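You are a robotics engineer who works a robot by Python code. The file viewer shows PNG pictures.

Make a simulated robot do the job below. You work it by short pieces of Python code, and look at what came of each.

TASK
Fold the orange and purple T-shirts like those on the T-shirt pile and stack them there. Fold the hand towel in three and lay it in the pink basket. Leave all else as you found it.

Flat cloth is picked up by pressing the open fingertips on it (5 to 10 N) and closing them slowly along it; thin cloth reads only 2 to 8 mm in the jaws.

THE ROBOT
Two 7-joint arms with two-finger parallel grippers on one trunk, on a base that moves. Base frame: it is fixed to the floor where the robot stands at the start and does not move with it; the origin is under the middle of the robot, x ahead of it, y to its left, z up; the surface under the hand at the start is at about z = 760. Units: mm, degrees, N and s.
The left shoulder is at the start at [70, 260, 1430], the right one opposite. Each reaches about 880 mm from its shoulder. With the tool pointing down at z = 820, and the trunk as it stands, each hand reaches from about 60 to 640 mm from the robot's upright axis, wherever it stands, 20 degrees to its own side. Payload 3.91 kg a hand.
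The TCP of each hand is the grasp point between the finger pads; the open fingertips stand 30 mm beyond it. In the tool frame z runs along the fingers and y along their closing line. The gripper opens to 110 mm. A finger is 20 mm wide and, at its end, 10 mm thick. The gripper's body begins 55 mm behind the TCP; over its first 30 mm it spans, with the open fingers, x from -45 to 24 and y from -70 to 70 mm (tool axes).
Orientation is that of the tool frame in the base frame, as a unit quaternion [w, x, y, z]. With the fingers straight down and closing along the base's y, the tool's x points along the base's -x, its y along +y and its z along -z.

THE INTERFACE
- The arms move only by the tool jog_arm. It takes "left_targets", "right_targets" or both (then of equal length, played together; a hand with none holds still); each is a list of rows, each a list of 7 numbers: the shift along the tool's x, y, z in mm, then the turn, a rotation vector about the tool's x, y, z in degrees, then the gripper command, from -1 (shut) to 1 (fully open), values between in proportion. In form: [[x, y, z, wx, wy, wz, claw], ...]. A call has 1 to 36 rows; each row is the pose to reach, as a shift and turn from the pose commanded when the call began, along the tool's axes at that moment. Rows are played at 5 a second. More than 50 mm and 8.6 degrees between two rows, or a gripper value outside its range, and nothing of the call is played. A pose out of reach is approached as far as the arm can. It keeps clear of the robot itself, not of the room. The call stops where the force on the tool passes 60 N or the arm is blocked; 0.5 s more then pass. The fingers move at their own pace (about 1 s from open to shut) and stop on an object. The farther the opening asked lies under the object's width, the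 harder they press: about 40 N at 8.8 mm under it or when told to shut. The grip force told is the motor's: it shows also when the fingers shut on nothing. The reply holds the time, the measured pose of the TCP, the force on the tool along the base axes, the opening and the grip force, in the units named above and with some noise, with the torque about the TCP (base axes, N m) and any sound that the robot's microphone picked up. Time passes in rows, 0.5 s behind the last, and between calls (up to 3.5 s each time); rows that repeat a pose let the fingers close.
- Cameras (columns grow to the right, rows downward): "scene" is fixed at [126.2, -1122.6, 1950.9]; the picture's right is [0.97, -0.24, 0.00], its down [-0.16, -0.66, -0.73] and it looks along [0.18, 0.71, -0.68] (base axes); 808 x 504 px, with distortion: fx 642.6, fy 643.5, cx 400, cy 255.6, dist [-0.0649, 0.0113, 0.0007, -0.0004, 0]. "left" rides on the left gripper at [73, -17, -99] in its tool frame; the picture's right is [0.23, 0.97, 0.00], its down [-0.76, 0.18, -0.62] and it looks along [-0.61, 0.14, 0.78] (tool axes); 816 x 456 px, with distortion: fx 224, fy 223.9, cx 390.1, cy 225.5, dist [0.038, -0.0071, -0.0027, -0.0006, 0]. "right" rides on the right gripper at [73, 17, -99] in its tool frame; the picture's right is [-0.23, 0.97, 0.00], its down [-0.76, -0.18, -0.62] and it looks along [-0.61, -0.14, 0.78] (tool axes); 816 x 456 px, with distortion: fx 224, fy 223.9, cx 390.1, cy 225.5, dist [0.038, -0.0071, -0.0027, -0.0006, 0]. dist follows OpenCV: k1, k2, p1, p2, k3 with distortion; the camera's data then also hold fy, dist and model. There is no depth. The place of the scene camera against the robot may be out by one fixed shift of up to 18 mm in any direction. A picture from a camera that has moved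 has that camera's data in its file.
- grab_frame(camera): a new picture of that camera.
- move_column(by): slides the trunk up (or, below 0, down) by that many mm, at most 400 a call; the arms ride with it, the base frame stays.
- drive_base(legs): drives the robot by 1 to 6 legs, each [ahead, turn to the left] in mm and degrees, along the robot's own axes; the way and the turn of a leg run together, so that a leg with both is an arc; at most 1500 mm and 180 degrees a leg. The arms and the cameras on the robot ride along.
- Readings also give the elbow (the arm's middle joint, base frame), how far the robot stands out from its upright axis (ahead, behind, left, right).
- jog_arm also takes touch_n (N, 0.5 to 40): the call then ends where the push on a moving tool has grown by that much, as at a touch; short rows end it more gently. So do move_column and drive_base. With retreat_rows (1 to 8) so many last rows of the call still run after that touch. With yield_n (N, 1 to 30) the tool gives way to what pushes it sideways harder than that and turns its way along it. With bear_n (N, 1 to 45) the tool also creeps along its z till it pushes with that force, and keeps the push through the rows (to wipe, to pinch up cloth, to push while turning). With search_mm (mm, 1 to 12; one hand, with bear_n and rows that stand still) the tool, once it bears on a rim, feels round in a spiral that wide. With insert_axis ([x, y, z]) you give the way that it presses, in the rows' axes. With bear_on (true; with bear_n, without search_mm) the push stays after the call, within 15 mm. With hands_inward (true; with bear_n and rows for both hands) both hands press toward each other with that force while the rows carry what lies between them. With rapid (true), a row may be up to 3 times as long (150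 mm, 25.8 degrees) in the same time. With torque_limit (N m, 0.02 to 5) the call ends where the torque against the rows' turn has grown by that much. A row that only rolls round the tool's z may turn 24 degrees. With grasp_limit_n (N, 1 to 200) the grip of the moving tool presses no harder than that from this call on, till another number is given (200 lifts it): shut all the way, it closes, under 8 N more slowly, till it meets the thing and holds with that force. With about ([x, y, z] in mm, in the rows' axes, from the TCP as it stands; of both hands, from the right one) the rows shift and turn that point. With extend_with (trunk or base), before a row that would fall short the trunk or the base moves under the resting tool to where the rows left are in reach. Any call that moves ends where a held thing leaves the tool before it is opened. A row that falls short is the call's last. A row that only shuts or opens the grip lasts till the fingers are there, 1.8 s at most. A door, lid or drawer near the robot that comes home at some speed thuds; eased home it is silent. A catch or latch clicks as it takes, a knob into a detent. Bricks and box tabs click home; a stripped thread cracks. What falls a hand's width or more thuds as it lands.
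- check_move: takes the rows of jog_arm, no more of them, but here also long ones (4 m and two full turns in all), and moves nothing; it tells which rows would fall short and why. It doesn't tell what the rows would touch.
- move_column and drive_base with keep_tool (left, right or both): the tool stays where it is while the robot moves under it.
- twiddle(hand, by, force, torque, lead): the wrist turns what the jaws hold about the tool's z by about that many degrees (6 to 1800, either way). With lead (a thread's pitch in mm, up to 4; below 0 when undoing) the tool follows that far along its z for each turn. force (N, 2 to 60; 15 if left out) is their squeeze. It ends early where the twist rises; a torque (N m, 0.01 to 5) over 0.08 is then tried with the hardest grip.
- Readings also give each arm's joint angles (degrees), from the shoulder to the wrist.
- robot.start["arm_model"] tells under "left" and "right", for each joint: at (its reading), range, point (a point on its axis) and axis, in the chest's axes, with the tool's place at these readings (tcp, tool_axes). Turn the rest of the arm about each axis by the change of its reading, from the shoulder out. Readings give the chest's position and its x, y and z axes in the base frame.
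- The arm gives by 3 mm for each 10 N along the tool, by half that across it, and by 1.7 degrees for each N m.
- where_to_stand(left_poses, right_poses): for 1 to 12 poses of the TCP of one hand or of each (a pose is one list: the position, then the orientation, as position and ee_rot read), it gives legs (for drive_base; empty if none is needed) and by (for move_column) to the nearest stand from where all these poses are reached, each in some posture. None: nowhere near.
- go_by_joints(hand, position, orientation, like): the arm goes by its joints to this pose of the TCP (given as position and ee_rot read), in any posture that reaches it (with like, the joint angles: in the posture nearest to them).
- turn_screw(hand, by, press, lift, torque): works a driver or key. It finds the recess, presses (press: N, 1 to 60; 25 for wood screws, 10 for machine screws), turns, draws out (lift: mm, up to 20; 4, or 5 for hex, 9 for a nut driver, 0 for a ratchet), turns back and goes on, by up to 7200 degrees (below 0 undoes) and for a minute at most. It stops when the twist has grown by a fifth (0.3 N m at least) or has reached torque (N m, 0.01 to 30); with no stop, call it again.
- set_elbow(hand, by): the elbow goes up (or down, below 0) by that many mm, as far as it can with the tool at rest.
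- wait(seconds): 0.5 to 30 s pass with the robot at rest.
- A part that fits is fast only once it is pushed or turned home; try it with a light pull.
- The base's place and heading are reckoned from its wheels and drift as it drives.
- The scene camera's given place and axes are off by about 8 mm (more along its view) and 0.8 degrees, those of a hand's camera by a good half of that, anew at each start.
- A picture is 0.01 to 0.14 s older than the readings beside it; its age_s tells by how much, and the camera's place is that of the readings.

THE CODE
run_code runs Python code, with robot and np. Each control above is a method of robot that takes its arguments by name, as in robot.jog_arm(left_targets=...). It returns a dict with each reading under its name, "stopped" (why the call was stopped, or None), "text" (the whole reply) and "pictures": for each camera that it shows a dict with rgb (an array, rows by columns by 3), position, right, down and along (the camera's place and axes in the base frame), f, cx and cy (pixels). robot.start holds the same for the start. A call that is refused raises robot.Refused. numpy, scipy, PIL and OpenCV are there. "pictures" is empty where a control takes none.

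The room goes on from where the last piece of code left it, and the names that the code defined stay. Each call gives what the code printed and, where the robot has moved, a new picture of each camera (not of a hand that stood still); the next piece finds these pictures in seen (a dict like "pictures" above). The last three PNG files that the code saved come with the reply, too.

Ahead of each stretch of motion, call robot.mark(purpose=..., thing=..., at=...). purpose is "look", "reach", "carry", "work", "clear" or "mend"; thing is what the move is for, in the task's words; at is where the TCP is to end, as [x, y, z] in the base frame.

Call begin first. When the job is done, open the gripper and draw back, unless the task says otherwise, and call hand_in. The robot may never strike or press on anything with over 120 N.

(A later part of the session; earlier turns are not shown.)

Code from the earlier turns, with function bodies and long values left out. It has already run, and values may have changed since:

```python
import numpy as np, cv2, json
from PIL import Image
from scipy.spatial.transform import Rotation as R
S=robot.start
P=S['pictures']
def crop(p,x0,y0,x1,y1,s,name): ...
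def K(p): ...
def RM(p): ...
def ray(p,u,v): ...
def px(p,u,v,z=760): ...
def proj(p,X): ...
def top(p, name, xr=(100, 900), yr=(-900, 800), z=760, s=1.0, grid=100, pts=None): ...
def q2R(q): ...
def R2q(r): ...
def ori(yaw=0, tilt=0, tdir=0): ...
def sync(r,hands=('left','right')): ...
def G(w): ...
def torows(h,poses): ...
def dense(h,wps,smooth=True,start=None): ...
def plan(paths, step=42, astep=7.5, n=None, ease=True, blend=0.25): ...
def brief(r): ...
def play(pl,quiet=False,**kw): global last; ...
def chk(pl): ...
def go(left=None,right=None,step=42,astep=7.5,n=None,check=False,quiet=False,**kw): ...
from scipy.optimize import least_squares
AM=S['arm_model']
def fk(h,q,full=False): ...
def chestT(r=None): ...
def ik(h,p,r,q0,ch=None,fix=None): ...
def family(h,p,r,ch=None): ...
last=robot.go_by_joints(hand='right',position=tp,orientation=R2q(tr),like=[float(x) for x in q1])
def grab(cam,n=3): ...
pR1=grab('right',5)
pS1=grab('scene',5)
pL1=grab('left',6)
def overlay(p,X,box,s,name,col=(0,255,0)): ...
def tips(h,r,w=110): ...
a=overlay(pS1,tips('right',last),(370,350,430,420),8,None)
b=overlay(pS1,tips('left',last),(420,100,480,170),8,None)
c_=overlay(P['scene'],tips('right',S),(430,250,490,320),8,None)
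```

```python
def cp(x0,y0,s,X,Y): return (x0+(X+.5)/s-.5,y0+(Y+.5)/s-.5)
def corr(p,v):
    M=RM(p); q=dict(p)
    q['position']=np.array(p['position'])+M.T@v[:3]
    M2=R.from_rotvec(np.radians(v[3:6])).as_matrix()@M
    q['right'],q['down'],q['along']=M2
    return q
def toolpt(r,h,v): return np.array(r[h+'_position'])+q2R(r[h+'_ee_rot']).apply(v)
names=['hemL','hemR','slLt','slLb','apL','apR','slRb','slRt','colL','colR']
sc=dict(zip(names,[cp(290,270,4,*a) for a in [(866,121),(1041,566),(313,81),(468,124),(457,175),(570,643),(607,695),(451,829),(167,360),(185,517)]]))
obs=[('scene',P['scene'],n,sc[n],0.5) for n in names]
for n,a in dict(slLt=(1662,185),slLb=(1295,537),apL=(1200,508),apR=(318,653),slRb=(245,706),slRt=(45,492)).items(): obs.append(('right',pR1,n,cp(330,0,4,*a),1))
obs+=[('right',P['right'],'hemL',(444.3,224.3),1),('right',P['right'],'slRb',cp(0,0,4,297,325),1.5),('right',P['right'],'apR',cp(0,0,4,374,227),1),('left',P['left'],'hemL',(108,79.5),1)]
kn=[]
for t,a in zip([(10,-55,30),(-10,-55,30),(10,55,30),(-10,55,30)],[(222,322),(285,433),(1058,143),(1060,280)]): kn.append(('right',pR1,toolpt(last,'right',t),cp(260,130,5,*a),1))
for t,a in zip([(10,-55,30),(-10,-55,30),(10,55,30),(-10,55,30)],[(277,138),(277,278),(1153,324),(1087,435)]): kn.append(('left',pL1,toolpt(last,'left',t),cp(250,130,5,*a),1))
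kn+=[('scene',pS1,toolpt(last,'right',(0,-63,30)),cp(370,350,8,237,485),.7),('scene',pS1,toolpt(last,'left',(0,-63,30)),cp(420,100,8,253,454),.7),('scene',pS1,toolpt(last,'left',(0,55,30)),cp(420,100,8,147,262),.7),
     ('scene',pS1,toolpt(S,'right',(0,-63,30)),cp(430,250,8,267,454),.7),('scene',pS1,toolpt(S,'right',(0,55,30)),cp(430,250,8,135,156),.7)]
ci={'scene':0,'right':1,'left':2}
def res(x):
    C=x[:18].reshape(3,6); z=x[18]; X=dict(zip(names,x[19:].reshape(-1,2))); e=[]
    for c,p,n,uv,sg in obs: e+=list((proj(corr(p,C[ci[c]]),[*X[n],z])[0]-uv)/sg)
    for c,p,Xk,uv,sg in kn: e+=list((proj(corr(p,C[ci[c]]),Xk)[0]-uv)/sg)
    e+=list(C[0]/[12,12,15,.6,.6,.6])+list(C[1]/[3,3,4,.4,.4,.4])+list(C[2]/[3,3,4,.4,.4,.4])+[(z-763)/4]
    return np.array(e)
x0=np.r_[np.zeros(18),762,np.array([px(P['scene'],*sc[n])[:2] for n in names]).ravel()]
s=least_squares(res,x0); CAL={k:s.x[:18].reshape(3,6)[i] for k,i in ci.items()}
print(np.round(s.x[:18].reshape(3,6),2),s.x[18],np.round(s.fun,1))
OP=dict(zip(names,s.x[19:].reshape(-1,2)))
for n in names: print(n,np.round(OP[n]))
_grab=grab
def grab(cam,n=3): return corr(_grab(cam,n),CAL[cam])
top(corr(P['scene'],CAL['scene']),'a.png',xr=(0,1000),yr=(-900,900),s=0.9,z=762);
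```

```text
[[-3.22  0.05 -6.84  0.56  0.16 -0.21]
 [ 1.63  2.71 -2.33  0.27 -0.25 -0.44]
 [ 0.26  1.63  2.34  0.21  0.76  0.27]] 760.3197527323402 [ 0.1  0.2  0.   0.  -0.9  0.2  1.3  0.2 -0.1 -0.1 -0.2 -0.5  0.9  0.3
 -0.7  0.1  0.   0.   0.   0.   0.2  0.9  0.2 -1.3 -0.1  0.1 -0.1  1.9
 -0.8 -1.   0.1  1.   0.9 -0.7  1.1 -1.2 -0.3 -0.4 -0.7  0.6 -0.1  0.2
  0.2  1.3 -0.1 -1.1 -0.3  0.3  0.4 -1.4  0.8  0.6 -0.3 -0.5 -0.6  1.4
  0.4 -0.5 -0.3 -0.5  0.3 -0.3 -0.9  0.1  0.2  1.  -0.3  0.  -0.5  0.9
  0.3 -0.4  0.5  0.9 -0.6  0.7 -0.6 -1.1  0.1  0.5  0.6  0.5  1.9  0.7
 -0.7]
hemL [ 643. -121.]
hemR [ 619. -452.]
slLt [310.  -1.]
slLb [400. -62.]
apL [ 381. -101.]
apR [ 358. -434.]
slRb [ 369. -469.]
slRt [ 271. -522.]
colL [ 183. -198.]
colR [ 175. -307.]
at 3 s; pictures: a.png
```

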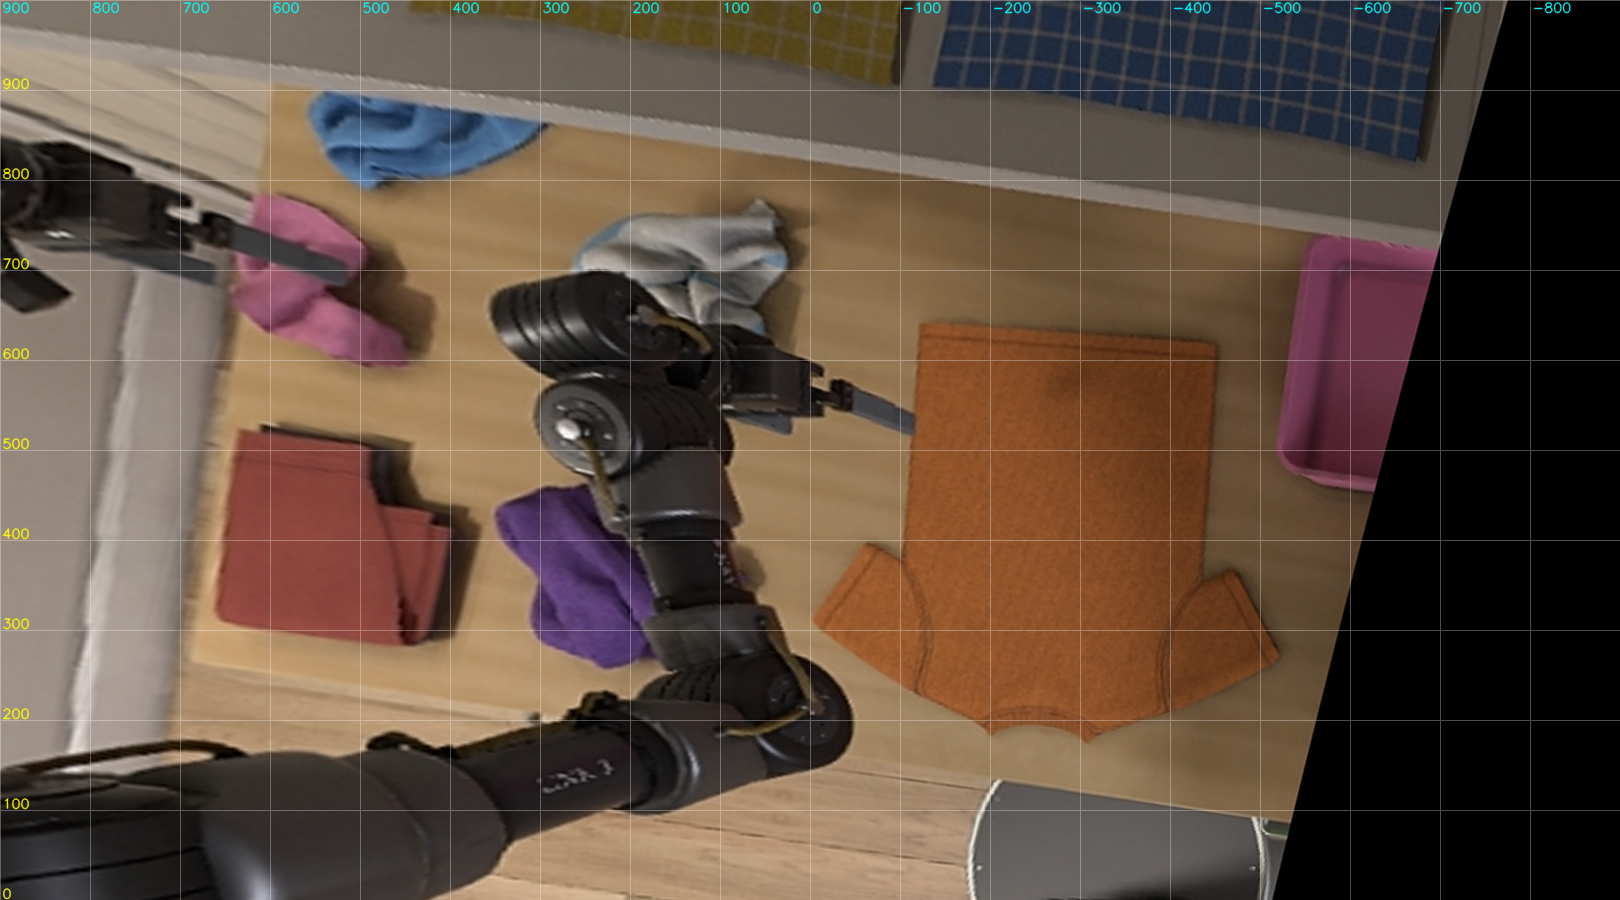

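```python
class Fr:
    def __init__(s,o,a): s.o=np.array(o,float); s.a=a; s.es=np.array([np.cos(np.radians(a)),np.sin(np.radians(a))]); s.et=np.array([-s.es[1],s.es[0]])
    def w(s,a,b,z): return np.r_[s.o+a*s.es+b*s.et,z]
    def l(s,p): d=np.array(p[:2])-s.o; return np.array([d@s.es,d@s.et])
FO=Fr([179,-252.5],-4.2)
for n in names: print(n,np.round(FO.l(OP[n])))
def tcp(tip,r): return np.array(tip,float)-r.apply([0,0,30])
def chest_at(b,z): 
    return np.array([b[0],b[1],z]),R.from_euler('z',b[2],degrees=True).as_matrix()
def wristd(h,p,r,ch):
    c,A=ch; w=A.T@(np.array(p)-r.apply([0,0,190])-c); sh=np.array([70,260 if h=='left' else -260,0]); return np.linalg.norm(w-sh),w
def foldposes(F,side,hemh,t0=10,t1=35):
    slh='left' if hemh=='right' else 'right'; out=[]
    for h,s_,t_ in ((hemh,425,154),(slh,135,232)):
        yaw=F.a+(90 if h=='right' else -90)
        r=ori(yaw,t0,F.a-90*side); out.append((h,tcp(F.w(s_,side*t_,762),r),r))
        r=ori(yaw,t1,F.a+90*side); out.append((h,tcp(F.w(s_,side*(184-t_),775),r),r))
    return out
cross=[]
for h,sd in (('left',1),('right',-1)):
    r=ori(FO.a,10,FO.a-90*sd); cross.append((h,tcp(FO.w(40,sd*80,762),r),r))
    r=ori(FO.a,20,FO.a+180-30*sd*-1); cross.append((h,tcp(FO.w(415,sd*80,780),r),r))
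for nm,L in (('L hem both',foldposes(FO,-1,'left')+foldposes(FO,1,'left')),('R hem both',foldposes(FO,-1,'right')+foldposes(FO,1,'right')),('same side hem',foldposes(FO,-1,'right')+foldposes(FO,1,'left')),('cross hem',foldposes(FO,-1,'left')+foldposes(FO,1,'right'))):
    for d in (160,100):
        best=[]
        for by in range(-600,100,25):
            for hd in range(-70,70,5):
                ch=chest_at((163+.144*by-d,by,hd),1250)
                best.append((max(wristd(h,p,r,ch)[0] for h,p,r in L),by,hd,max(wristd(h,p,r,ch)[0] for h,p,r in cross)))
        print(nm,d,np.round(sorted(best)[:2]))
for uv,z in (((215,468),250),((258,460),250),((258,400),250),((190,440),200),((160,318),800),((208,308),800),((180,202),1130),((220,197),1130),((143,64),1500),((255,52),1500)): print(uv,np.round(px(corr(pS1,CAL['scene']),*uv,z)))
```

```text
hemL [453. 165.]
hemR [ 453. -167.]
slLt [112. 261.]
slLb [206. 206.]
apL [190. 166.]
apR [ 192. -168.]
slRb [ 206. -202.]
slRt [ 111. -262.]
colL [ 0. 54.]
colR [ -0. -55.]
L hem both 160 [[650. -50. -65. 917.]
 [655. -50. -60. 899.]]
L hem both 100 [[607. -50. -65. 861.]
 [609. -75. -60. 842.]]
R hem both 160 [[ 669. -425.   55.  937.]
 [ 671. -400.   50.  914.]]
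R hem both 100 [[ 623. -425.   55.  879.]
 [ 628. -400.   50.  857.]]
same side hem 160 [[ 732. -150.  -15.  718.]
 [ 733. -225.   -5.  690.]]
same side hem 100 [[ 686. -200.  -10.  650.]
 [ 689. -275.    0.  650.]]
cross hem 160 [[ 773. -200.  -10.  705.]
 [ 775. -125.  -20.  736.]]
cross hem 100 [[ 730. -175.  -15.  667.]
 [ 733. -200.  -10.  650.]]
(215, 468) [-184. -107.  250.]
(258, 460) [ -60. -111.  250.]
(258, 400) [-41.  98. 250.]
(190, 440) [-265.   36.  200.]
(160, 318) [-199.   -7.  800.]
(208, 308) [-84.  -2. 800.]
(180, 202) [ -74.   -8. 1130.]
(220, 197) [   8.  -12. 1130.]
(143, 64) [ -45. -140. 1500.]
(255, 52) [ 127. -147. 1500.]
at 3 s; pictures: none, as the robot has not moved
```

```python
Z={}
for h in ('left','right'):
    p,Rt,pts=fk(h,np.zeros(7),True)
    ax=[]
    for i in range(7):
        q=np.zeros(7); q[i]=10; _,R2=fk(h,q); a=R.from_matrix(R2@Rt.T).as_rotvec(); ax.append(a/np.linalg.norm(a))
    Z[h]=dict(pts=pts,ax=np.array(ax),tcp=p,R=Rt,rg=np.array(AM[h]['range']))
    print(np.round(Z[h]['ax'],2).tolist())
def rod(a,th):
    Kx=np.array([[0,-a[2],a[1]],[a[2],0,-a[0]],[-a[1],a[0],0]])
    return np.eye(3)+np.sin(th)[:,None,None]*Kx+(1-np.cos(th))[:,None,None]*(Kx@Kx)
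def bfk(h,Q):
    z=Z[h]; N=len(Q); Rr=np.tile(np.eye(3),(N,1,1)); t=np.zeros((N,3)); Ps=[];As=[]
    for i in range(7):
        Ps.append(Rr@z['pts'][i]+t); As.append(Rr@z['ax'][i])
        Rn=Rr@rod(z['ax'][i],np.radians(Q[:,i])); t=Ps[-1]-Rn@z['pts'][i]; Rr=Rn
    return Rr@z['tcp']+t,Rr@z['R'],np.stack(Ps,1),np.stack(As,1)
def bik(h,Pt,Rt,Q,it=45,mg=4):
    rg=Z[h]['rg']; lo=rg[:,0]+mg; hi=rg[:,1]-mg; lo[3]=18; Q=Q.copy()
    for k in range(it):
        p,Rr,Ps,As=bfk(h,Q)
        e=np.c_[Pt-p,R.from_matrix(Rt@Rr.transpose(0,2,1)).as_rotvec()*250]
        J=np.concatenate([np.cross(As,p[:,None]-Ps),As*250],2).transpose(0,2,1)
        g=np.einsum('nij,ni->nj',J,e); blocked=((Q<=lo+1e-6)&(g<0))|((Q>=hi-1e-6)&(g>0))
        J=J*(~blocked)[:,None,:]
        dq=np.einsum('nij,ni->nj',J,np.linalg.solve(J@J.transpose(0,2,1)+np.eye(6)*15**2,e[...,None])[...,0])
        dq=np.degrees(dq); dq/=np.maximum(1,np.abs(dq).max(1,keepdims=True)/20)
        Q=np.clip(Q+dq,lo,hi)
    p,Rr,Ps,As=bfk(h,Q)
    err=np.linalg.norm(np.c_[Pt-p,R.from_matrix(Rt@Rr.transpose(0,2,1)).as_rotvec()*250],axis=1)
    # clearance to chest
    pts=np.stack([Ps[:,2]*.5+Ps[:,3]*.5,Ps[:,3],Ps[:,3]*.5+Ps[:,4]*.5,Ps[:,4],Ps[:,5],p-Rr[:,:,2]*80],1)
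    dd=np.linalg.norm(np.maximum(0,np.abs(pts-[40,0,-110])-[88,135,180]),axis=2).min(1)-55
    return Q,err,dd
SEED=[np.array(s,float) for s in ([60,40,-80,80,-50,-20,60],[40,20,-40,80,-40,-50,-20],[70,0,-80,70,-50,0,120])]
def feas(L,bases,cz):
    B=np.array(bases,float); Rb=R.from_euler('z',B[:,2:3],degrees=True).as_matrix(); worst=np.zeros(len(B))
    for h,p,r in L:
        pc=np.einsum('nji,nj->ni',Rb,np.c_[p[0]-B[:,0],p[1]-B[:,1],np.full(len(B),p[2]-cz)]); Rc=Rb.transpose(0,2,1)@r.as_matrix()
        b=np.full(len(B),1e9)
        for sd in SEED[:2]:
            Q,e,dd=bik(h,pc,Rc,np.tile(sd,(len(B),1)),35); b=np.minimum(b,e+np.maximum(0,-dd))
        worst=np.maximum(worst,b)
    return worst
import time
bys=list(range(-550,51,50)); hds=list(range(-60,61,10))
for d,cz in ((120,1250),):
  bases=[(163+.144*by-d,by,hd) for by in bys for hd in hds]
  for nm,L in (('right fold, L hem',foldposes(FO,-1,'left',0,25)),('right fold, R hem',foldposes(FO,-1,'right',0,25)),('left fold, L hem',foldposes(FO,1,'left',0,25)),('left fold, R hem',foldposes(FO,1,'right',0,25)),('cross',cross)):
    w=feas(L,bases,cz).reshape(len(bys),len(hds)); print(nm); print('     ',' '.join('%3d'%x for x in hds))
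    for by,row in zip(bys,w): print('%5d'%by,' '.join('%3d'%x if x<60 else '  .' for x in row))
```

```text
[[-0.0, -1.0, -0.0], [1.0, -0.0, 0.0], [-0.0, -0.0, 1.0], [0.0, -1.0, -0.0], [1.0, 0.0, 0.0], [-0.0, -1.0, -0.0], [-0.0, -0.0, 1.0]]
[[-0.0, -1.0, -0.0], [-1.0, -0.0, -0.0], [0.0, 0.0, -1.0], [-0.0, -1.0, -0.0], [-1.0, 0.0, -0.0], [-0.0, -1.0, -0.0], [0.0, 0.0, -1.0]]
right fold, L hem
      -60 -50 -40 -30 -20 -10   0  10  20  30  40  50  60
 -550   .   .   .   .   .   .   .   .   .   .   .   .   .
 -500   .   .   .   .   .   .   .   .   .   .   .   .   .
 -450   .   .   .   .   .   .   .   .   .   .   .   .   .
 -400   .   .   .   .   .   .   .   .   .   .   .   .   .
 -350   .   .   .   .   .   .   .   .   .   .   .   .   .
 -300   .   .   .   .   .   .   .   .   .   .   .   .   .
 -250   .   .   .   .   .   .   .   .   .   .   .   .   .
 -200   .   .   .   .   .   .   .   .   .   .   .   .   .
 -150   .   .   .   .   .   .   .   .   .   .   .   .   .
 -100   .  48  53   .   .   .   .   .   .   .   .   .   .
  -50  37  38  54   .   .   .   .   .   .   .   .   .   .
    0  18  36  57   .   .   .   .   .   .   .   .   .   .
   50  12  30   .   .   .   .   .   .   .   .   .   .   .
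right fold, R hem
      -60 -50 -40 -30 -20 -10   0  10  20  30  40  50  60
 -550   .   .   .   .   .   .   .   .   .  43  28   .   .
 -500   .   .   .   .   .   .   .   .  47  22  49   .   .
 -450   .   .   .   .   .   .   .   .  22  44   .   .   .
 -400   .   .   .   .   .   .   .  31  43   .   .   .   .
 -350   .   .   .   .   .   .  51  44   .   .   .   .   .
 -300   .   .   .   .   .   .  48   .   .   .   .   .   .
 -250   .   .   .   .   .  44   .   .   .   .   .   .   .
 -200   .   .   .   .   .   .   .   .   .   .   .   .   .
 -150   .   .   .   .   .   .   .   .   .   .   .   .   .
 -100   .   .   .   .   .   .   .   .   .   .   .   .   .
  -50   .   .   .   .   .   .   .   .   .   .   .   .   .
    0   .   .   .   .   .   .   .   .   .   .   .   .   .
   50   .   .   .   .   .   .   .   .   .   .   .   .   .
left fold, L hem
      -60 -50 -40 -30 -20 -10   0  10  20  30  40  50  60
 -550   .   .   .   .   .   .   .   .   .   .   .   .   .
 -500   .   .   .   .   .   .   .   .   .   .   .   .   .
 -450   .   .   .   .   .   .   .   .   .   .   .   .   .
 -400   .   .   .   .   .   .   .   .   .   .   .   .   .
 -350   .   .   .   .   .   .   .   .   .   .   .   .   .
 -300   .   .   .   .   .   .   .   .   .   .   .   .   .
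 -250   .   .   .   .   .   .   .   .   .   .   .   .   .
 -200   .   .   .   .   .   .  47   .   .   .   .   .   .
 -150   .   .   .   .  59  27   .   .   .   .   .   .   .
 -100   .   .   .  49  23  56   .   .   .   .   .   .   .
  -50   .   .  43  22  34   .   .   .   .   .   .   .   .
    0   .  39  22  16   .   .   .   .   .   .   .   .   .
   50  40  22   6  48   .   .   .   .   .   .   .   .   .
left fold, R hem
      -60 -50 -40 -30 -20 -10   0  10  20  30  40  50  60
 -550   .   .   .   .   .   .   .   .   .   .   .  27  35
 -500   .   .   .   .   .   .   .   .   .   .  29   3  31
 -450   .   .   .   .   .   .   .   .   .   .  29  25  52
 -400   .   .   .   .   .   .   .   .   .  48  43  52   .
 -350   .   .   .   .   .   .   .   .   .  53   .   .   .
 -300   .   .   .   .   .   .   .   .   .   .   .   .   .
 -250   .   .   .   .   .   .   .   .   .   .   .   .   .
 -200   .   .   .   .   .   .   .   .   .   .   .   .   .
 -150   .   .   .   .   .   .   .   .   .   .   .   .   .
 -100   .   .   .   .   .   .   .   .   .   .   .   .   .
  -50   .   .   .   .   .   .   .   .   .   .   .   .   .
    0   .   .   .   .   .   .   .   .   .   .   .   .   .
   50   .   .   .   .   .   .   .   .   .   .   .   .   .
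cross
      -60 -50 -40 -30 -20 -10   0  10  20  30  40  50  60
 -550   .   .   .   .   .   .   .  49   .   .   .   .   .
 -500   .   .   .   .   .   .   .  54   .   .   .   .   .
 -450   .   .   .   .   .   .  46  53  56   .   .   .   .
 -400   .   .   .   .   .   .  13  16  53   .   .   .   .
 -350   .   .   .   .   .  49  22  24   .   .   .   .   .
 -300   .   .   .   .   .  23  26  30   .   .   .   .   .
 -250   .   .   .   .  58  27  31  36   .   .   .   .   .
 -200   .   .   .   .  30  32  27  59   .   .   .   .   .
 -150   .   .   .   .  33  27  23   .   .   .   .   .   .
 -100   .   .   .  53  15  13   .   .   .   .   .   .   .
  -50   .   .   .  40   5  11   .   .   .   .   .   .   .
    0   .   .   .  41   6  43   .   .   .   .   .   .   .
   50   .   .   .   .   9   .   .   .   .   .   .   .   .
at 3 s; pictures: none, as the robot has not moved
```

```python
crop(pS1,400,0,620,150,6,'a.png')
Lw=[([430,240,1110],ori(0,70,0))]; Rw=[([290,-430,1020],ori(90,30,-90))]
go(left=Lw,right=Rw,check=True)
for h,w in (('left',Lw),('right',Rw)):
    q,e=ik(h,w[0][0],w[0][1],np.array(last[h+'_joint angles'])); print(np.round(q),e,np.round(fk(h,q,True)[2][3:]+chestT()[0]).tolist())
```

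```text
left hand would fall short: row 10, 11 (row 10: joint 5, 7 at its end (1 is at the shoulder); short by 12.0 mm and 4.0 degrees; another posture of the arm reaches the last pose; with extend_with the robot looks for a place from which the rows are in reach)
[  54.   42.  -97.  139.  -70. -112.  164.] 0.00015887318384591705 [[311.0, 493.0, 1251.0], [302.0, 260.0, 1230.0], [251.0, 240.0, 1175.0], [303.0, 240.0, 1156.0]]
[  85.   36. -141.  133.  -84.  -34.  106.] 0.0001057143117473612 [[383.0, -469.0, 1379.0], [332.0, -293.0, 1234.0], [290.0, -335.0, 1185.0], [290.0, -363.0, 1137.0]]
at 3 s; pictures: scene, a.png
```

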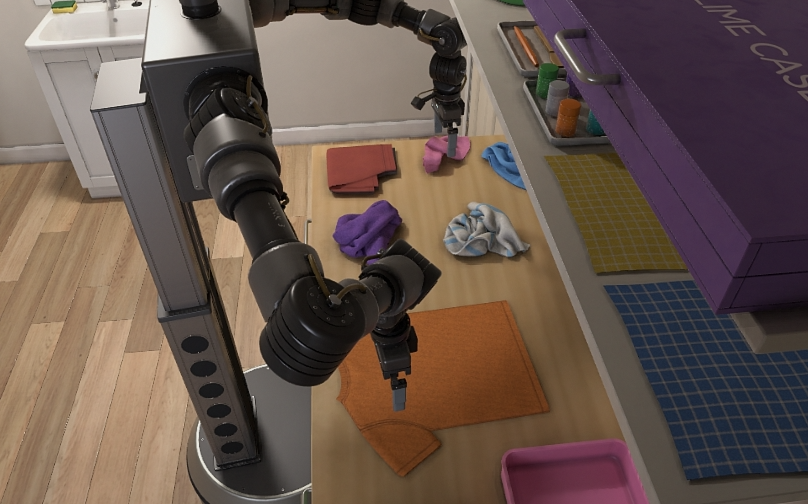

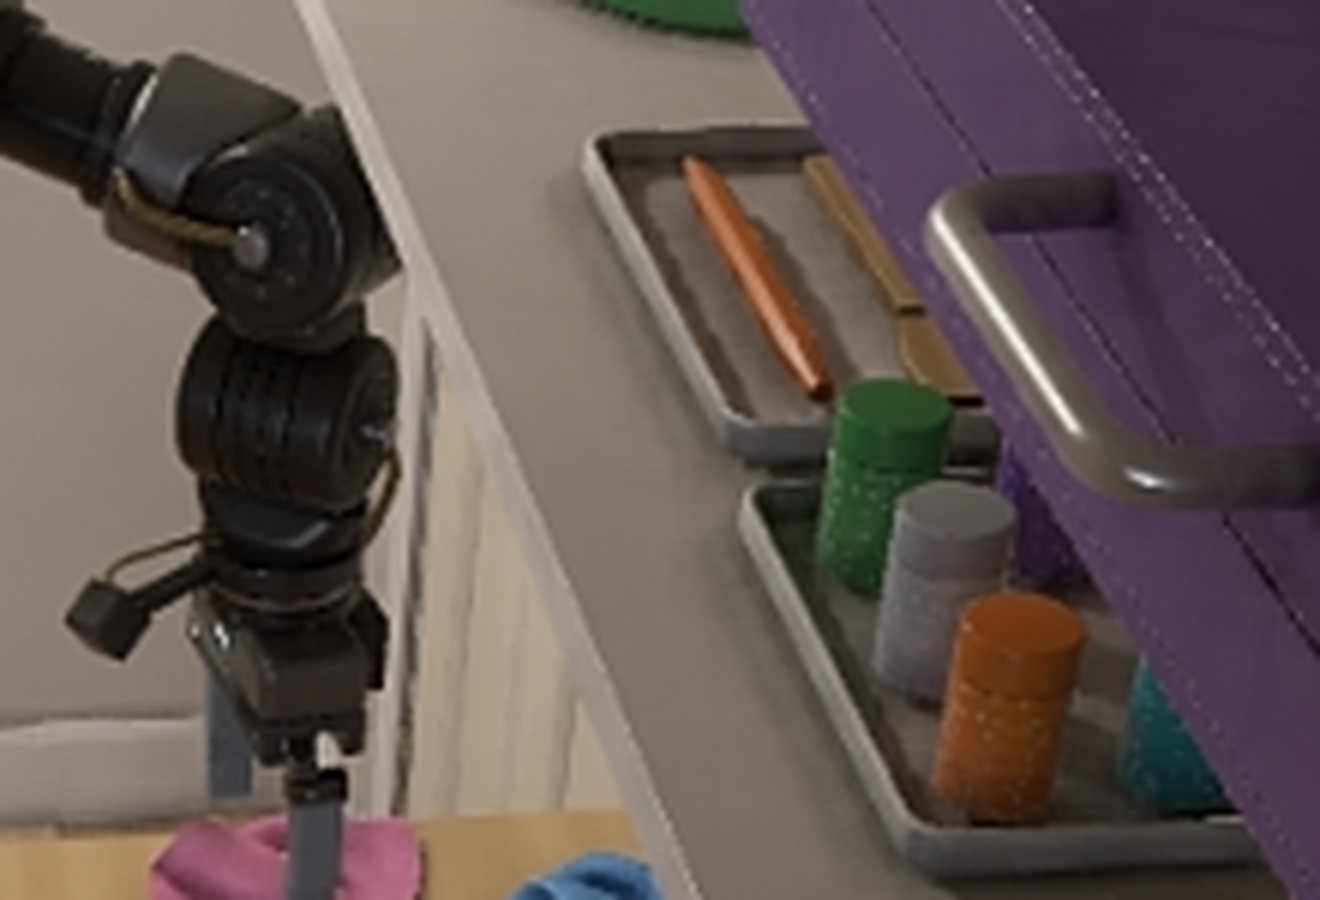

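```python
Lw=[([470,240,1090],ori(-15,62,-15))]; Rw=[([290,-450,1010],ori(90,25,-90))]
r=go(left=Lw,right=Rw,check=True)
if 'every row' in r['text'] and 'short' not in r['text']:
    robot.mark(purpose='look',thing='shelf over the table and floor beside it',at=Lw[0][0])
    go(left=Lw,right=Rw)
```

```text
every row is in reach
t=6.7 stopped=None
 left p=[468.8, 238.8, 1089.4] F=[-0.2, 0.8, -1.1] w=110.1 f=0.1 j=[32, 55, -86, 131, 43, -52, 38] el=[198, 554, 1227]
 right p=[289.1, -450.3, 1010.7] F=[-0.2, 0.5, 0.3] w=110.2 f=0.1 j=[81, 51, -130, 130, -85, -38, 89] el=[323, -539, 1368]
 base=[-0.4, 0.5, -0.1] chest z=1429
 left joints allow a turn about the tool's z of: [210.0, -130.0] | right joints allow a turn about the tool's z of: [80.0, -260.0]
at 7 s; pictures: scene, right, left
```

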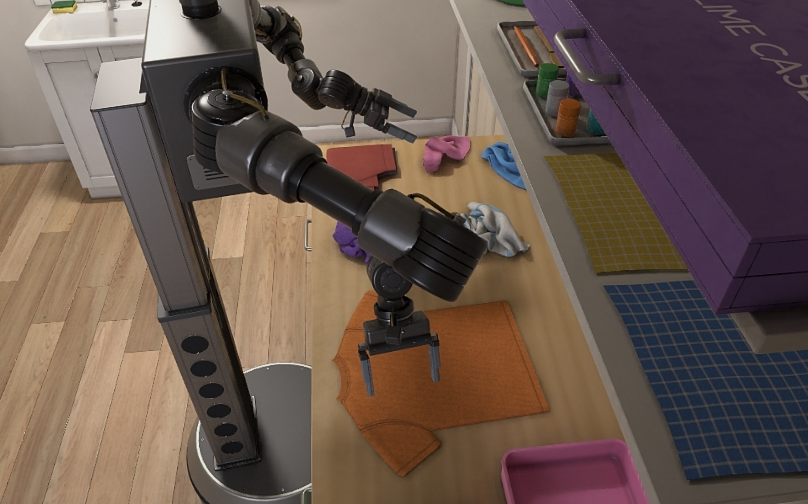

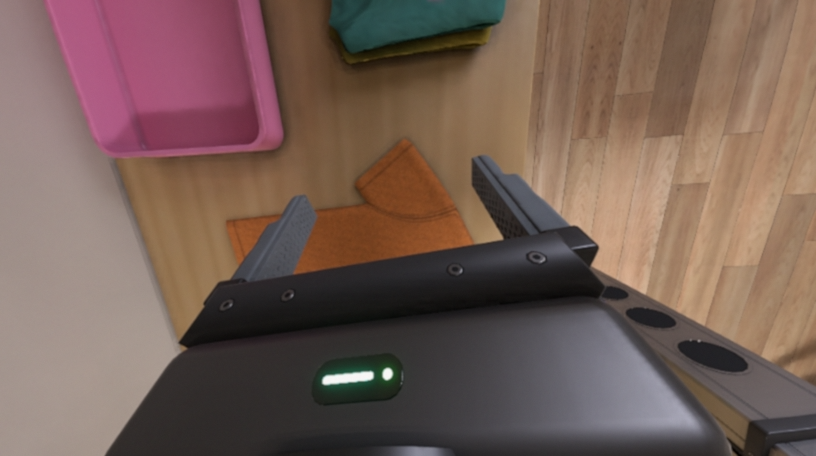

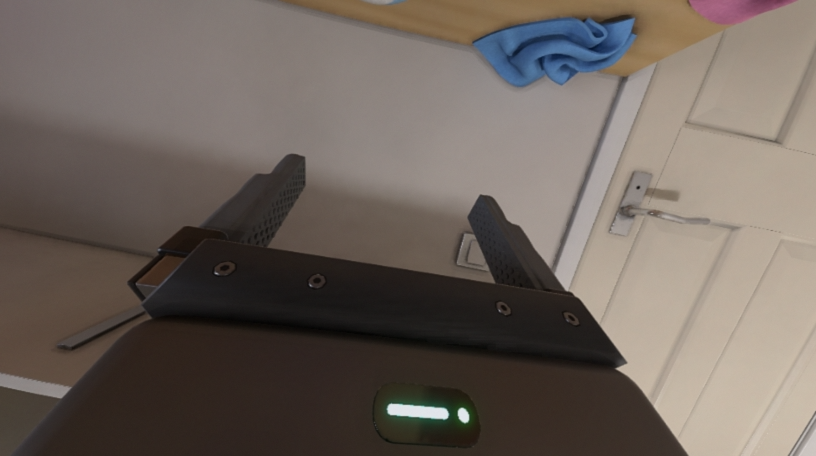

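```python
pL2=grab('left'); pR2=grab('right',5); pS=corr(pS1,CAL['scene'])
FT=Fr([163,0],-8.2)
def line_pt(p,uv,p2,uv2):
    # a line parallel to the table's edge seen in two cameras
    out=[]
    for q,w in ((p,uv),(p2,uv2)):
        o=np.r_[FT.l(q['position'])[0],q['position'][2]]; d=ray(q,*w); out.append((o,np.array([d[:2]@FT.es,d[2]])))
    t=np.linalg.solve(np.c_[out[0][1],-out[1][1]],out[1][0]-out[0][0]); return out[0][0]+t[0]*out[0][1]
print('shelf lower edge',line_pt(pS,(560,276),pL2,(5,373)),line_pt(pS,(560,276),pL2,(65,386)))
print('wall/table',[FT.l(px(pL2,*a)) for a in ((330,13),(450,41))],FT.l(px(pR2,150,275)))
def tri(obs):
    A=np.zeros((3,3)); b=np.zeros(3)
    for p,uv in obs:
        d=ray(p,*uv); M=np.eye(3)-np.outer(d,d); A+=M; b+=M@p['position']
    X=np.linalg.solve(A,b); return X,[float(np.linalg.norm(proj(p,X)[0]-uv)) for p,uv in obs]
crop(pR2,300,0,540,100,6,'a.png')
top(pR2,'b.png',xr=(-700,900),yr=(-1300,100),z=0,s=.6,grid=200)
crop(pR2,30,0,310,180,5,'c.png')
```

```text
shelf lower edge [ 376.84409899 1378.65918745] [ 376.54657207 1379.32736977]
wall/table [array([689.19333502,  74.83782431]), array([689.27838893, 328.98191443])] [ 697.15683333 -281.05895169]
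at 7 s; pictures: a.png, b.png, c.png
```

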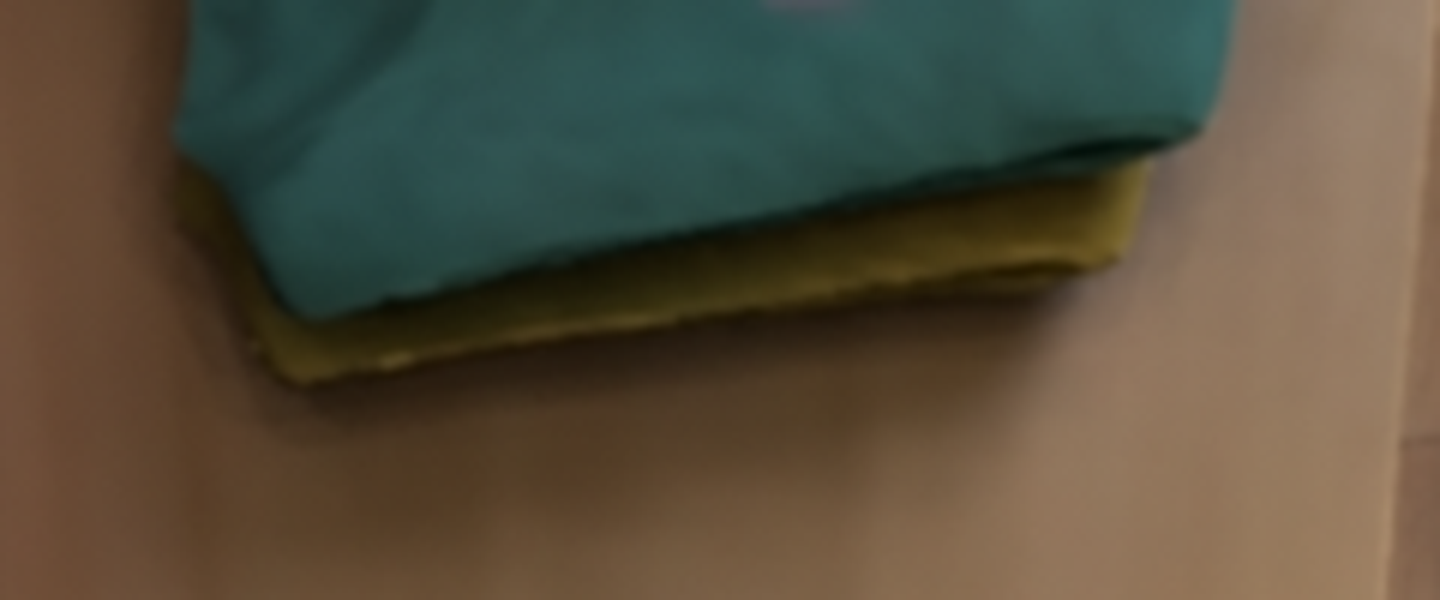

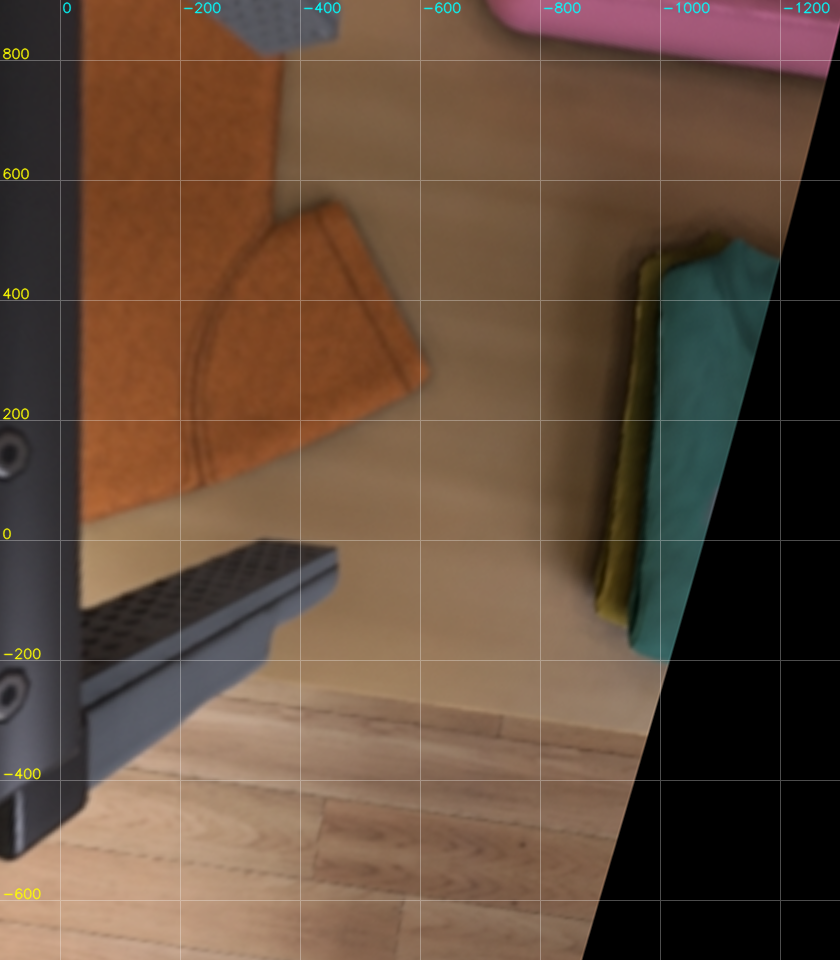

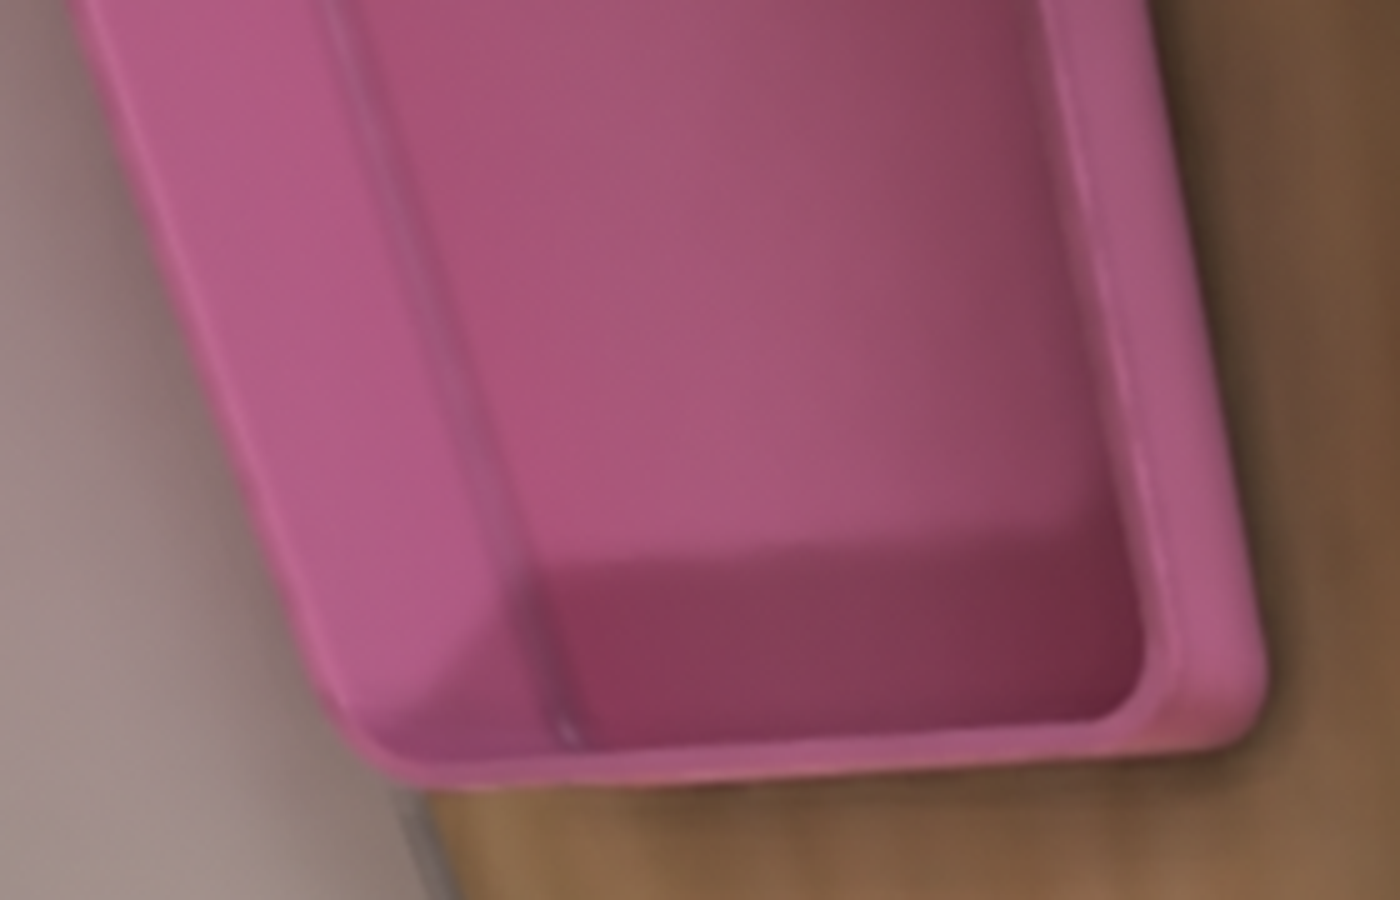

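```python
pR1c=corr(pR1,CAL['right'])
for a,b in (((1150,968),(172,140)),((1222,905),(305,320)),((815,95),(1200,130)),((1258,900),(295,385))):
    print(tri([(pR1c,cp(40,0,5,*a)),(pR2,cp(300,0,6,*b))]))
print('bracket',FT.l(px(pL2,58,347,1379)))
vb=FT.l(px(pL2,58,347,1379))[1]
d=ray(pL2,140,310); o=pL2['position']; t=(vb-FT.l(o)[1])/(d[:2]@FT.et); X=o+t*d; print(FT.l(X),X[2])
print('basket rim near-left',tri([(pR2,cp(30,0,5,1160,735)),(pS,cp(290,270,4,858,735)),(pR1c,(358,230))]))
print('basket rim far-left',tri([(pR2,cp(30,0,5,375,775)),(pS,cp(290,270,4,1325,683))]))
top(pR1c,'a.png',xr=(50,450),yr=(-950,-550),z=790,s=2.2,grid=50)
top(corr(P['right'],CAL['right']),'b.png',xr=(350,800),yr=(-1000,-450),z=835,s=1.6,grid=50);
```

```text
(array([ 343.54953719, -675.67814502,  782.49087348]), [0.3433180424427763, 0.5192556316691636])
(array([ 320.83828785, -629.00035619,  799.75453475]), [0.2195808636693093, 0.29806119495930383])
(array([ 136.94481253, -615.97630752,  793.7889368 ]), [0.581847729229211, 0.5583282787568589])
(array([ 328.40252249, -625.88773293,  783.66495548]), [0.27809646954921874, 0.3711005740823452])
bracket [ 421.61199156 -119.62949525]
[ 519.87333739 -119.62949525] 1382.2742600309048
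basket rim near-left (array([ 468.48589066, -548.36757711,  797.46850231]), [8.027665252470111, 4.335871550440885, 9.498355903601796])
basket rim far-left (array([ 706.64188191, -583.04684389,  815.29679515]), [0.05940100531575452, 0.04001855408984213])
at 7 s; pictures: a.png, b.png
```

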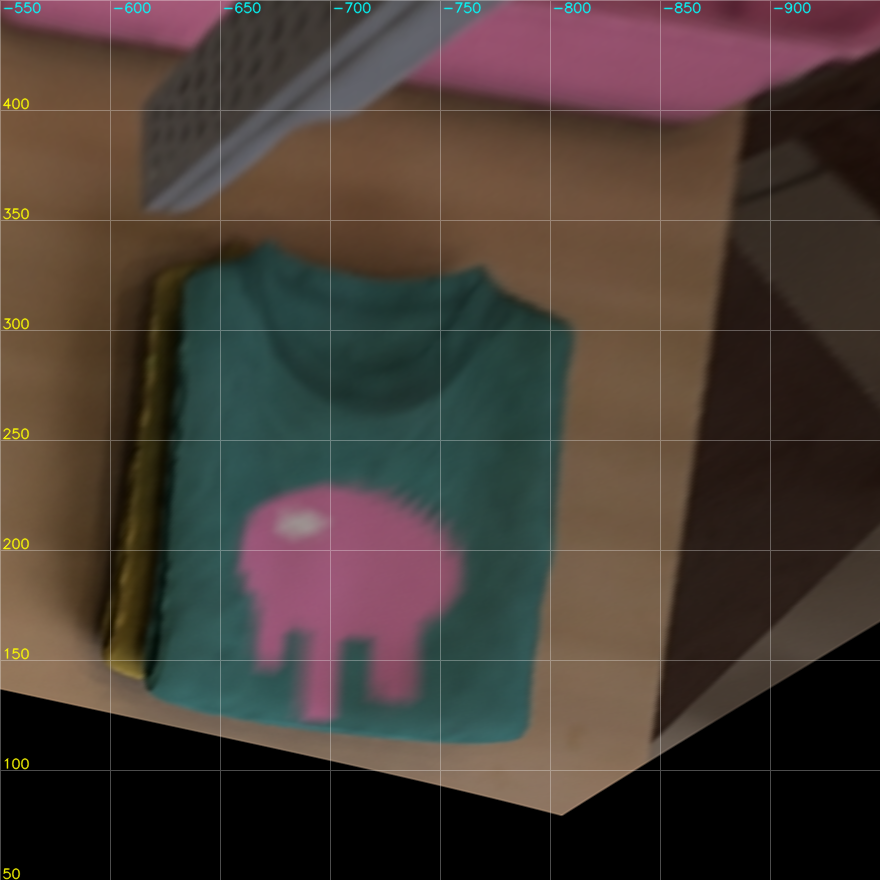

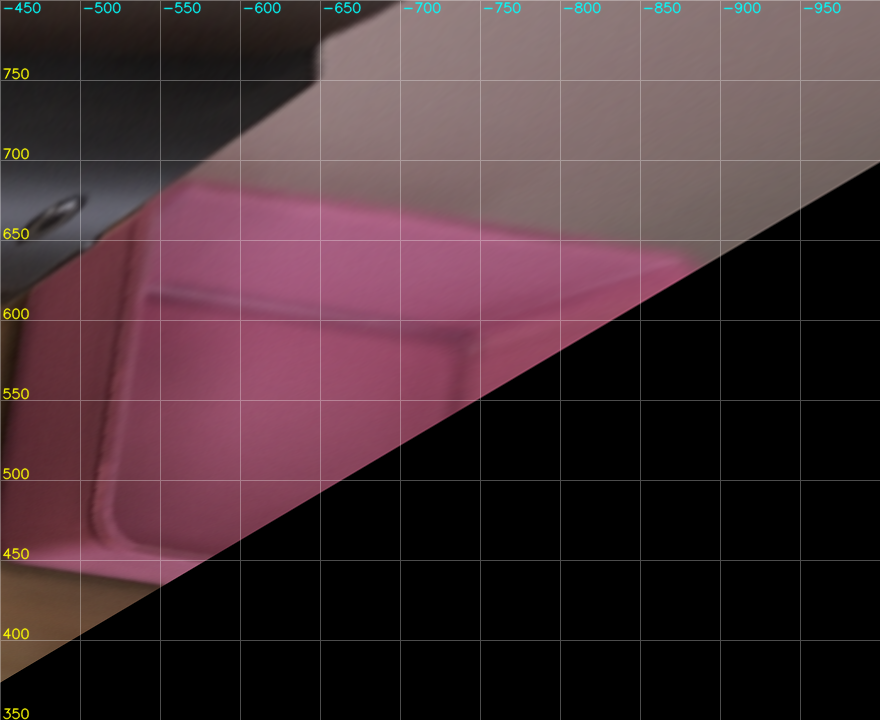

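```python
def foldposes(F,side,hemh,t0=0,t1=25,sh=420):
    slh='left' if hemh=='right' else 'right'; out=[]
    for h,s_,t_ in ((hemh,sh,154),(slh,135,230)):
        yaw=F.a+(90 if h=='right' else -90)
        r=ori(yaw,t0,F.a-90*side); out.append((h,tcp(F.w(s_,side*t_,762),r),r))
        r=ori(yaw,t1,F.a+90*side)
        if h==hemh: r=R.from_rotvec(np.radians(12)*np.r_[-F.et,0])*r
        out.append((h,tcp(F.w(s_,side*(184-t_),775),r),r))
    return out
bys=list(range(-600,-349,50)); hds=list(range(-20,71,10))
for d,cz in ((120,1200),(80,1230)):
  bases=[(163+.144*by-d,by,hd) for by in bys for hd in hds]
  for nm,L in (('right fold, R hem',foldposes(FO,-1,'right')),('left fold, R hem',foldposes(FO,1,'right')),('cross',cross)):
    w=feas(L,bases,cz).reshape(len(bys),len(hds)); print(nm,d,cz); print('     ',' '.join('%3d'%x for x in hds))
    for by,row in zip(bys,w): print('%5d'%by,' '.join('%3d'%x if x<60 else '  .' for x in row))
```

```text
right fold, R hem 120 1200
      -20 -10   0  10  20  30  40  50  60  70
 -600   .   .   .   .   .   .  58  53   .   .
 -550   .   .   .   .  57  43  42   .   .   .
 -500   .   .   .   .  18  49  56   .   .   .
 -450   .   .   .  38  45  53   .   .   .   .
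 -400   .   .  59  41  52   .   .   .   .   .
 -350   .   .  45  54   .   .   .   .   .   .
left fold, R hem 120 1200
      -20 -10   0  10  20  30  40  50  60  70
 -600   .   .   .   .   .   .   .   .  39   .
 -550   .   .   .   .   .   .   .  27  35   .
 -500   .   .   .   .   .   .  56  37  38   .
 -450   .   .   .   .   .   .   .  45  55   .
 -400   .   .   .   .   .   .   .   .   .   .
 -350   .   .   .   .   .   .   .   .   .   .
cross 120 1200
      -20 -10   0  10  20  30  40  50  60  70
 -600   .   .   .   .   .   .   .   .   .   .
 -550   .   .   .  41   .   .   .   .   .   .
 -500   .   .   .  16  51   .   .   .   .   .
 -450   .   .   .  32  43   .   .   .   .   .
 -400   .   .  36  28  56   .   .   .   .   .
 -350   .   .  34   .   .   .   .   .   .   .
right fold, R hem 80 1230
      -20 -10   0  10  20  30  40  50  60  70
 -600   .   .   .   .   .  37  16  37   .   .
 -550   .   .   .   .  52   6  31   .   .   .
 -500   .   .   .   .  12  21  32  54   .   .
 -450   .   .   .  30  21  33  53   .   .   .
 -400   .   .  46  22  32  56   .   .   .   .
 -350   .   .  25  34  59   .   .   .   .   .
left fold, R hem 80 1230
      -20 -10   0  10  20  30  40  50  60  70
 -600   .   .   .   .   .   .   .   .   8   .
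 -550   .   .   .   .   .   .   .  24   5   .
 -500   .   .   .   .   .   .  50  34  18  42
 -450   .   .   .   .   .  55  57  41  44   .
 -400   .   .   .   .   .   .   .  56   .   .
 -350   .   .   .   .   .   .   .   .   .   .
cross 80 1230
      -20 -10   0  10  20  30  40  50  60  70
 -600   .   .   .   .  50   .   .   .   .   .
 -550   .   .   .  30  37   .   .   .   .   .
 -500   .   .   .  23  27   .   .   .   .   .
 -450   .   .   .  13  21   .   .   .   .   .
 -400   .   .  20  21  29   .   .   .   .   .
 -350   .  39  36  46  48   .   .   .   .   .
at 7 s; pictures: none, as the robot has not moved
```

```python
def foldpose(F,side,h,s_,t_,u,tf=92,t0=0,t1=25,lean=0,hk=0.8):
    # u: 0..1 along the arc
    Rr=t_-tf; th=np.pi*u
    tt=tf+Rr*np.cos(th); z=762+hk*Rr*np.sin(th)+12*u
    yaw=F.a+(90 if h=='right' else -90)
    r=ori(yaw,-t0+(t1+t0)*u,F.a+90*side)
    r=R.from_rotvec(np.radians(lean*min(1,2*u))*np.r_[-F.et,0])*r
    return (h,tcp(F.w(s_,side*tt,z),r),r)
hds=list(range(-60,51,10))
for by,d,cz in ((-260,125,1280),(-260,125,1340),(-260,100,1310)):
    bases=[(163+.144*by-d,by,hd) for hd in hds]
    print(by,d,cz); print('             ',' '.join('%3d'%x for x in hds))
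    for side,hemh,slh in ((-1,'left','right'),(1,'right','left')):
        for u in (0,.35,.5,.65,1):
            L=[foldpose(FO,side,hemh,420,154,u,lean=15),foldpose(FO,side,slh,135,230,u)]
            w=feas(L,bases,cz); print('side %2d u %.2f'%(side,u),' '.join('%3d'%x if x<60 else '  .' for x in w))
    for k in (0,1):
        w=feas(cross[k::2],bases,cz); print('cross     %d   '%k,' '.join('%3d'%x if x<60 else '  .' for x in w))
```

```text
-260 125 1280
              -60 -50 -40 -30 -20 -10   0  10  20  30  40  50
side -1 u 0.00  38   0   0   0   0  27   .   .   .   .   .   .
side -1 u 0.35  56   .  45   0   0   0  10   .   .   .   .   .
side -1 u 0.50   .   .   .   .  16   0   0  25   .   .   .   .
side -1 u 0.65   .   .   .   .   .   .   0   4   .   .   .   .
side -1 u 1.00   .   .   .   .   .   .   .  52  35   .   .   .
side  1 u 0.00   .   .   .   .   .   .   .   3   0   0   0   0
side  1 u 0.35   .   .   .   .   .  52   0   0   0   0  53  56
side  1 u 0.50   .   .   .   .   .   6   0   0  31   .   .   .
side  1 u 0.65   .   .   .   .  34   0   0  23   .   .   .   .
side  1 u 1.00   .   .   .   .  11   .  58  59  57   .   .   .
cross     0     20   0   0  19  17  16  14  10  14   0   0   0
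cross     1      .   .   .   .   .  10   0  39   .   .   .   .
-260 125 1340
              -60 -50 -40 -30 -20 -10   0  10  20  30  40  50
side -1 u 0.00   6   0   0   0   0  40   .   .   .   .   .   .
side -1 u 0.35  35  20  23   0   0   0  29   .   .   .   .   .
side -1 u 0.50   .  43  44  47   4   0   0  47   .   .   .   .
side -1 u 0.65   .   .  54  54  54  51   0  15   .   .   .   .
side -1 u 1.00   .   .   .   .  59  25  13  28  52   .   .   .
side  1 u 0.00   .   .   .   .   .   .   .  23   0   0   0   0
side  1 u 0.35   .   .   .   .   .   .   0   0   0   0  13  19
side  1 u 0.50   .   .   .   .   .  14   0   0  10  40  34  39
side  1 u 0.65   .   .   .   .  53   0   0   .  48  49  48   .
side  1 u 1.00   .   .   .   .  30  25  11  22  54   .   .   .
cross     0     52   0   0   0   0   0   0   0   0   0   0   0
cross     1      .   .   .   .   .  33  19  56   .   .   .   .
-260 100 1310
              -60 -50 -40 -30 -20 -10   0  10  20  30  40  50
side -1 u 0.00   0   0   0   0   0  43   .   .   .   .   .   .
side -1 u 0.35  42  39  32   0   0   0   3   .   .   .   .   .
side -1 u 0.50   .   .   .   .  30   0   0  17   .   .   .   .
side -1 u 0.65   .   .   .   .   .   .   0   0  54   .   .   .
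side -1 u 1.00   .   .   .   .   .  50  44  55  27   .   .   .
side  1 u 0.00   .   .   .   .   .   .   .   1   0   0   0   0
side  1 u 0.35   .   .   .   .   .  50   0   0   0   0  41  38
side  1 u 0.50   .   .   .   .  59   0   0   0  43   .  55   .
side  1 u 0.65   .   .   .   .  24   0   0  28   .   .   .   .
side  1 u 1.00   .   .   .  56   4  53  41  45   .   .   .   .
cross     0     56   0   0   5   2   1   0   3   0   0   8  29
cross     1      .   .   .   .   .   2   0  31   .   .   .   .
at 7 s; pictures: none, as the robot has not moved
```

```python
def drive(legs,**kw):
    global last
    last=robot.drive_base(legs=legs,**kw); sync(last); brief(last); return last
def column(by,**kw):
    global last
    last=robot.move_column(by=by,**kw); sync(last); brief(last); return last
robot.mark(purpose='reach',thing='orange T-shirt',at=[520,-197,990])
drive([[0,-90],[260,0],[0,70]])
column(-100)
```

```text
t=15.7 stopped=None
 left p=[507.7, -232.9, 1090.5] F=[-0.2, 0.9, 0.4] w=110.1 f=0.1 j=[32, 55, -86, 131, 43, -52, 38] el=[388, 164, 1225]
 right p=[68.1, -794.7, 1010.2] F=[-0.1, -1.0, 0.6] w=110.2 f=0.0 j=[81, 51, -130, 130, -85, -38, 89] el=[65, -886, 1370]
 base=[-16.8, -264.3, -23.6] chest z=1430
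t=17.6 stopped=None
 left p=[508.8, -233.1, 991.1] F=[-0.1, -0.7, 0.7] w=110.1 f=0.1 j=[32, 55, -86, 131, 43, -52, 38] el=[383, 160, 1126]
 right p=[67.6, -793.5, 910.6] F=[-0.3, 0.3, 0.4] w=110.2 f=0.0 j=[81, 51, -130, 130, -85, -38, 89] el=[63, -888, 1268]
 base=[-16.8, -264.3, -23.7] chest z=1330
at 18 s; pictures: scene, right, left
```

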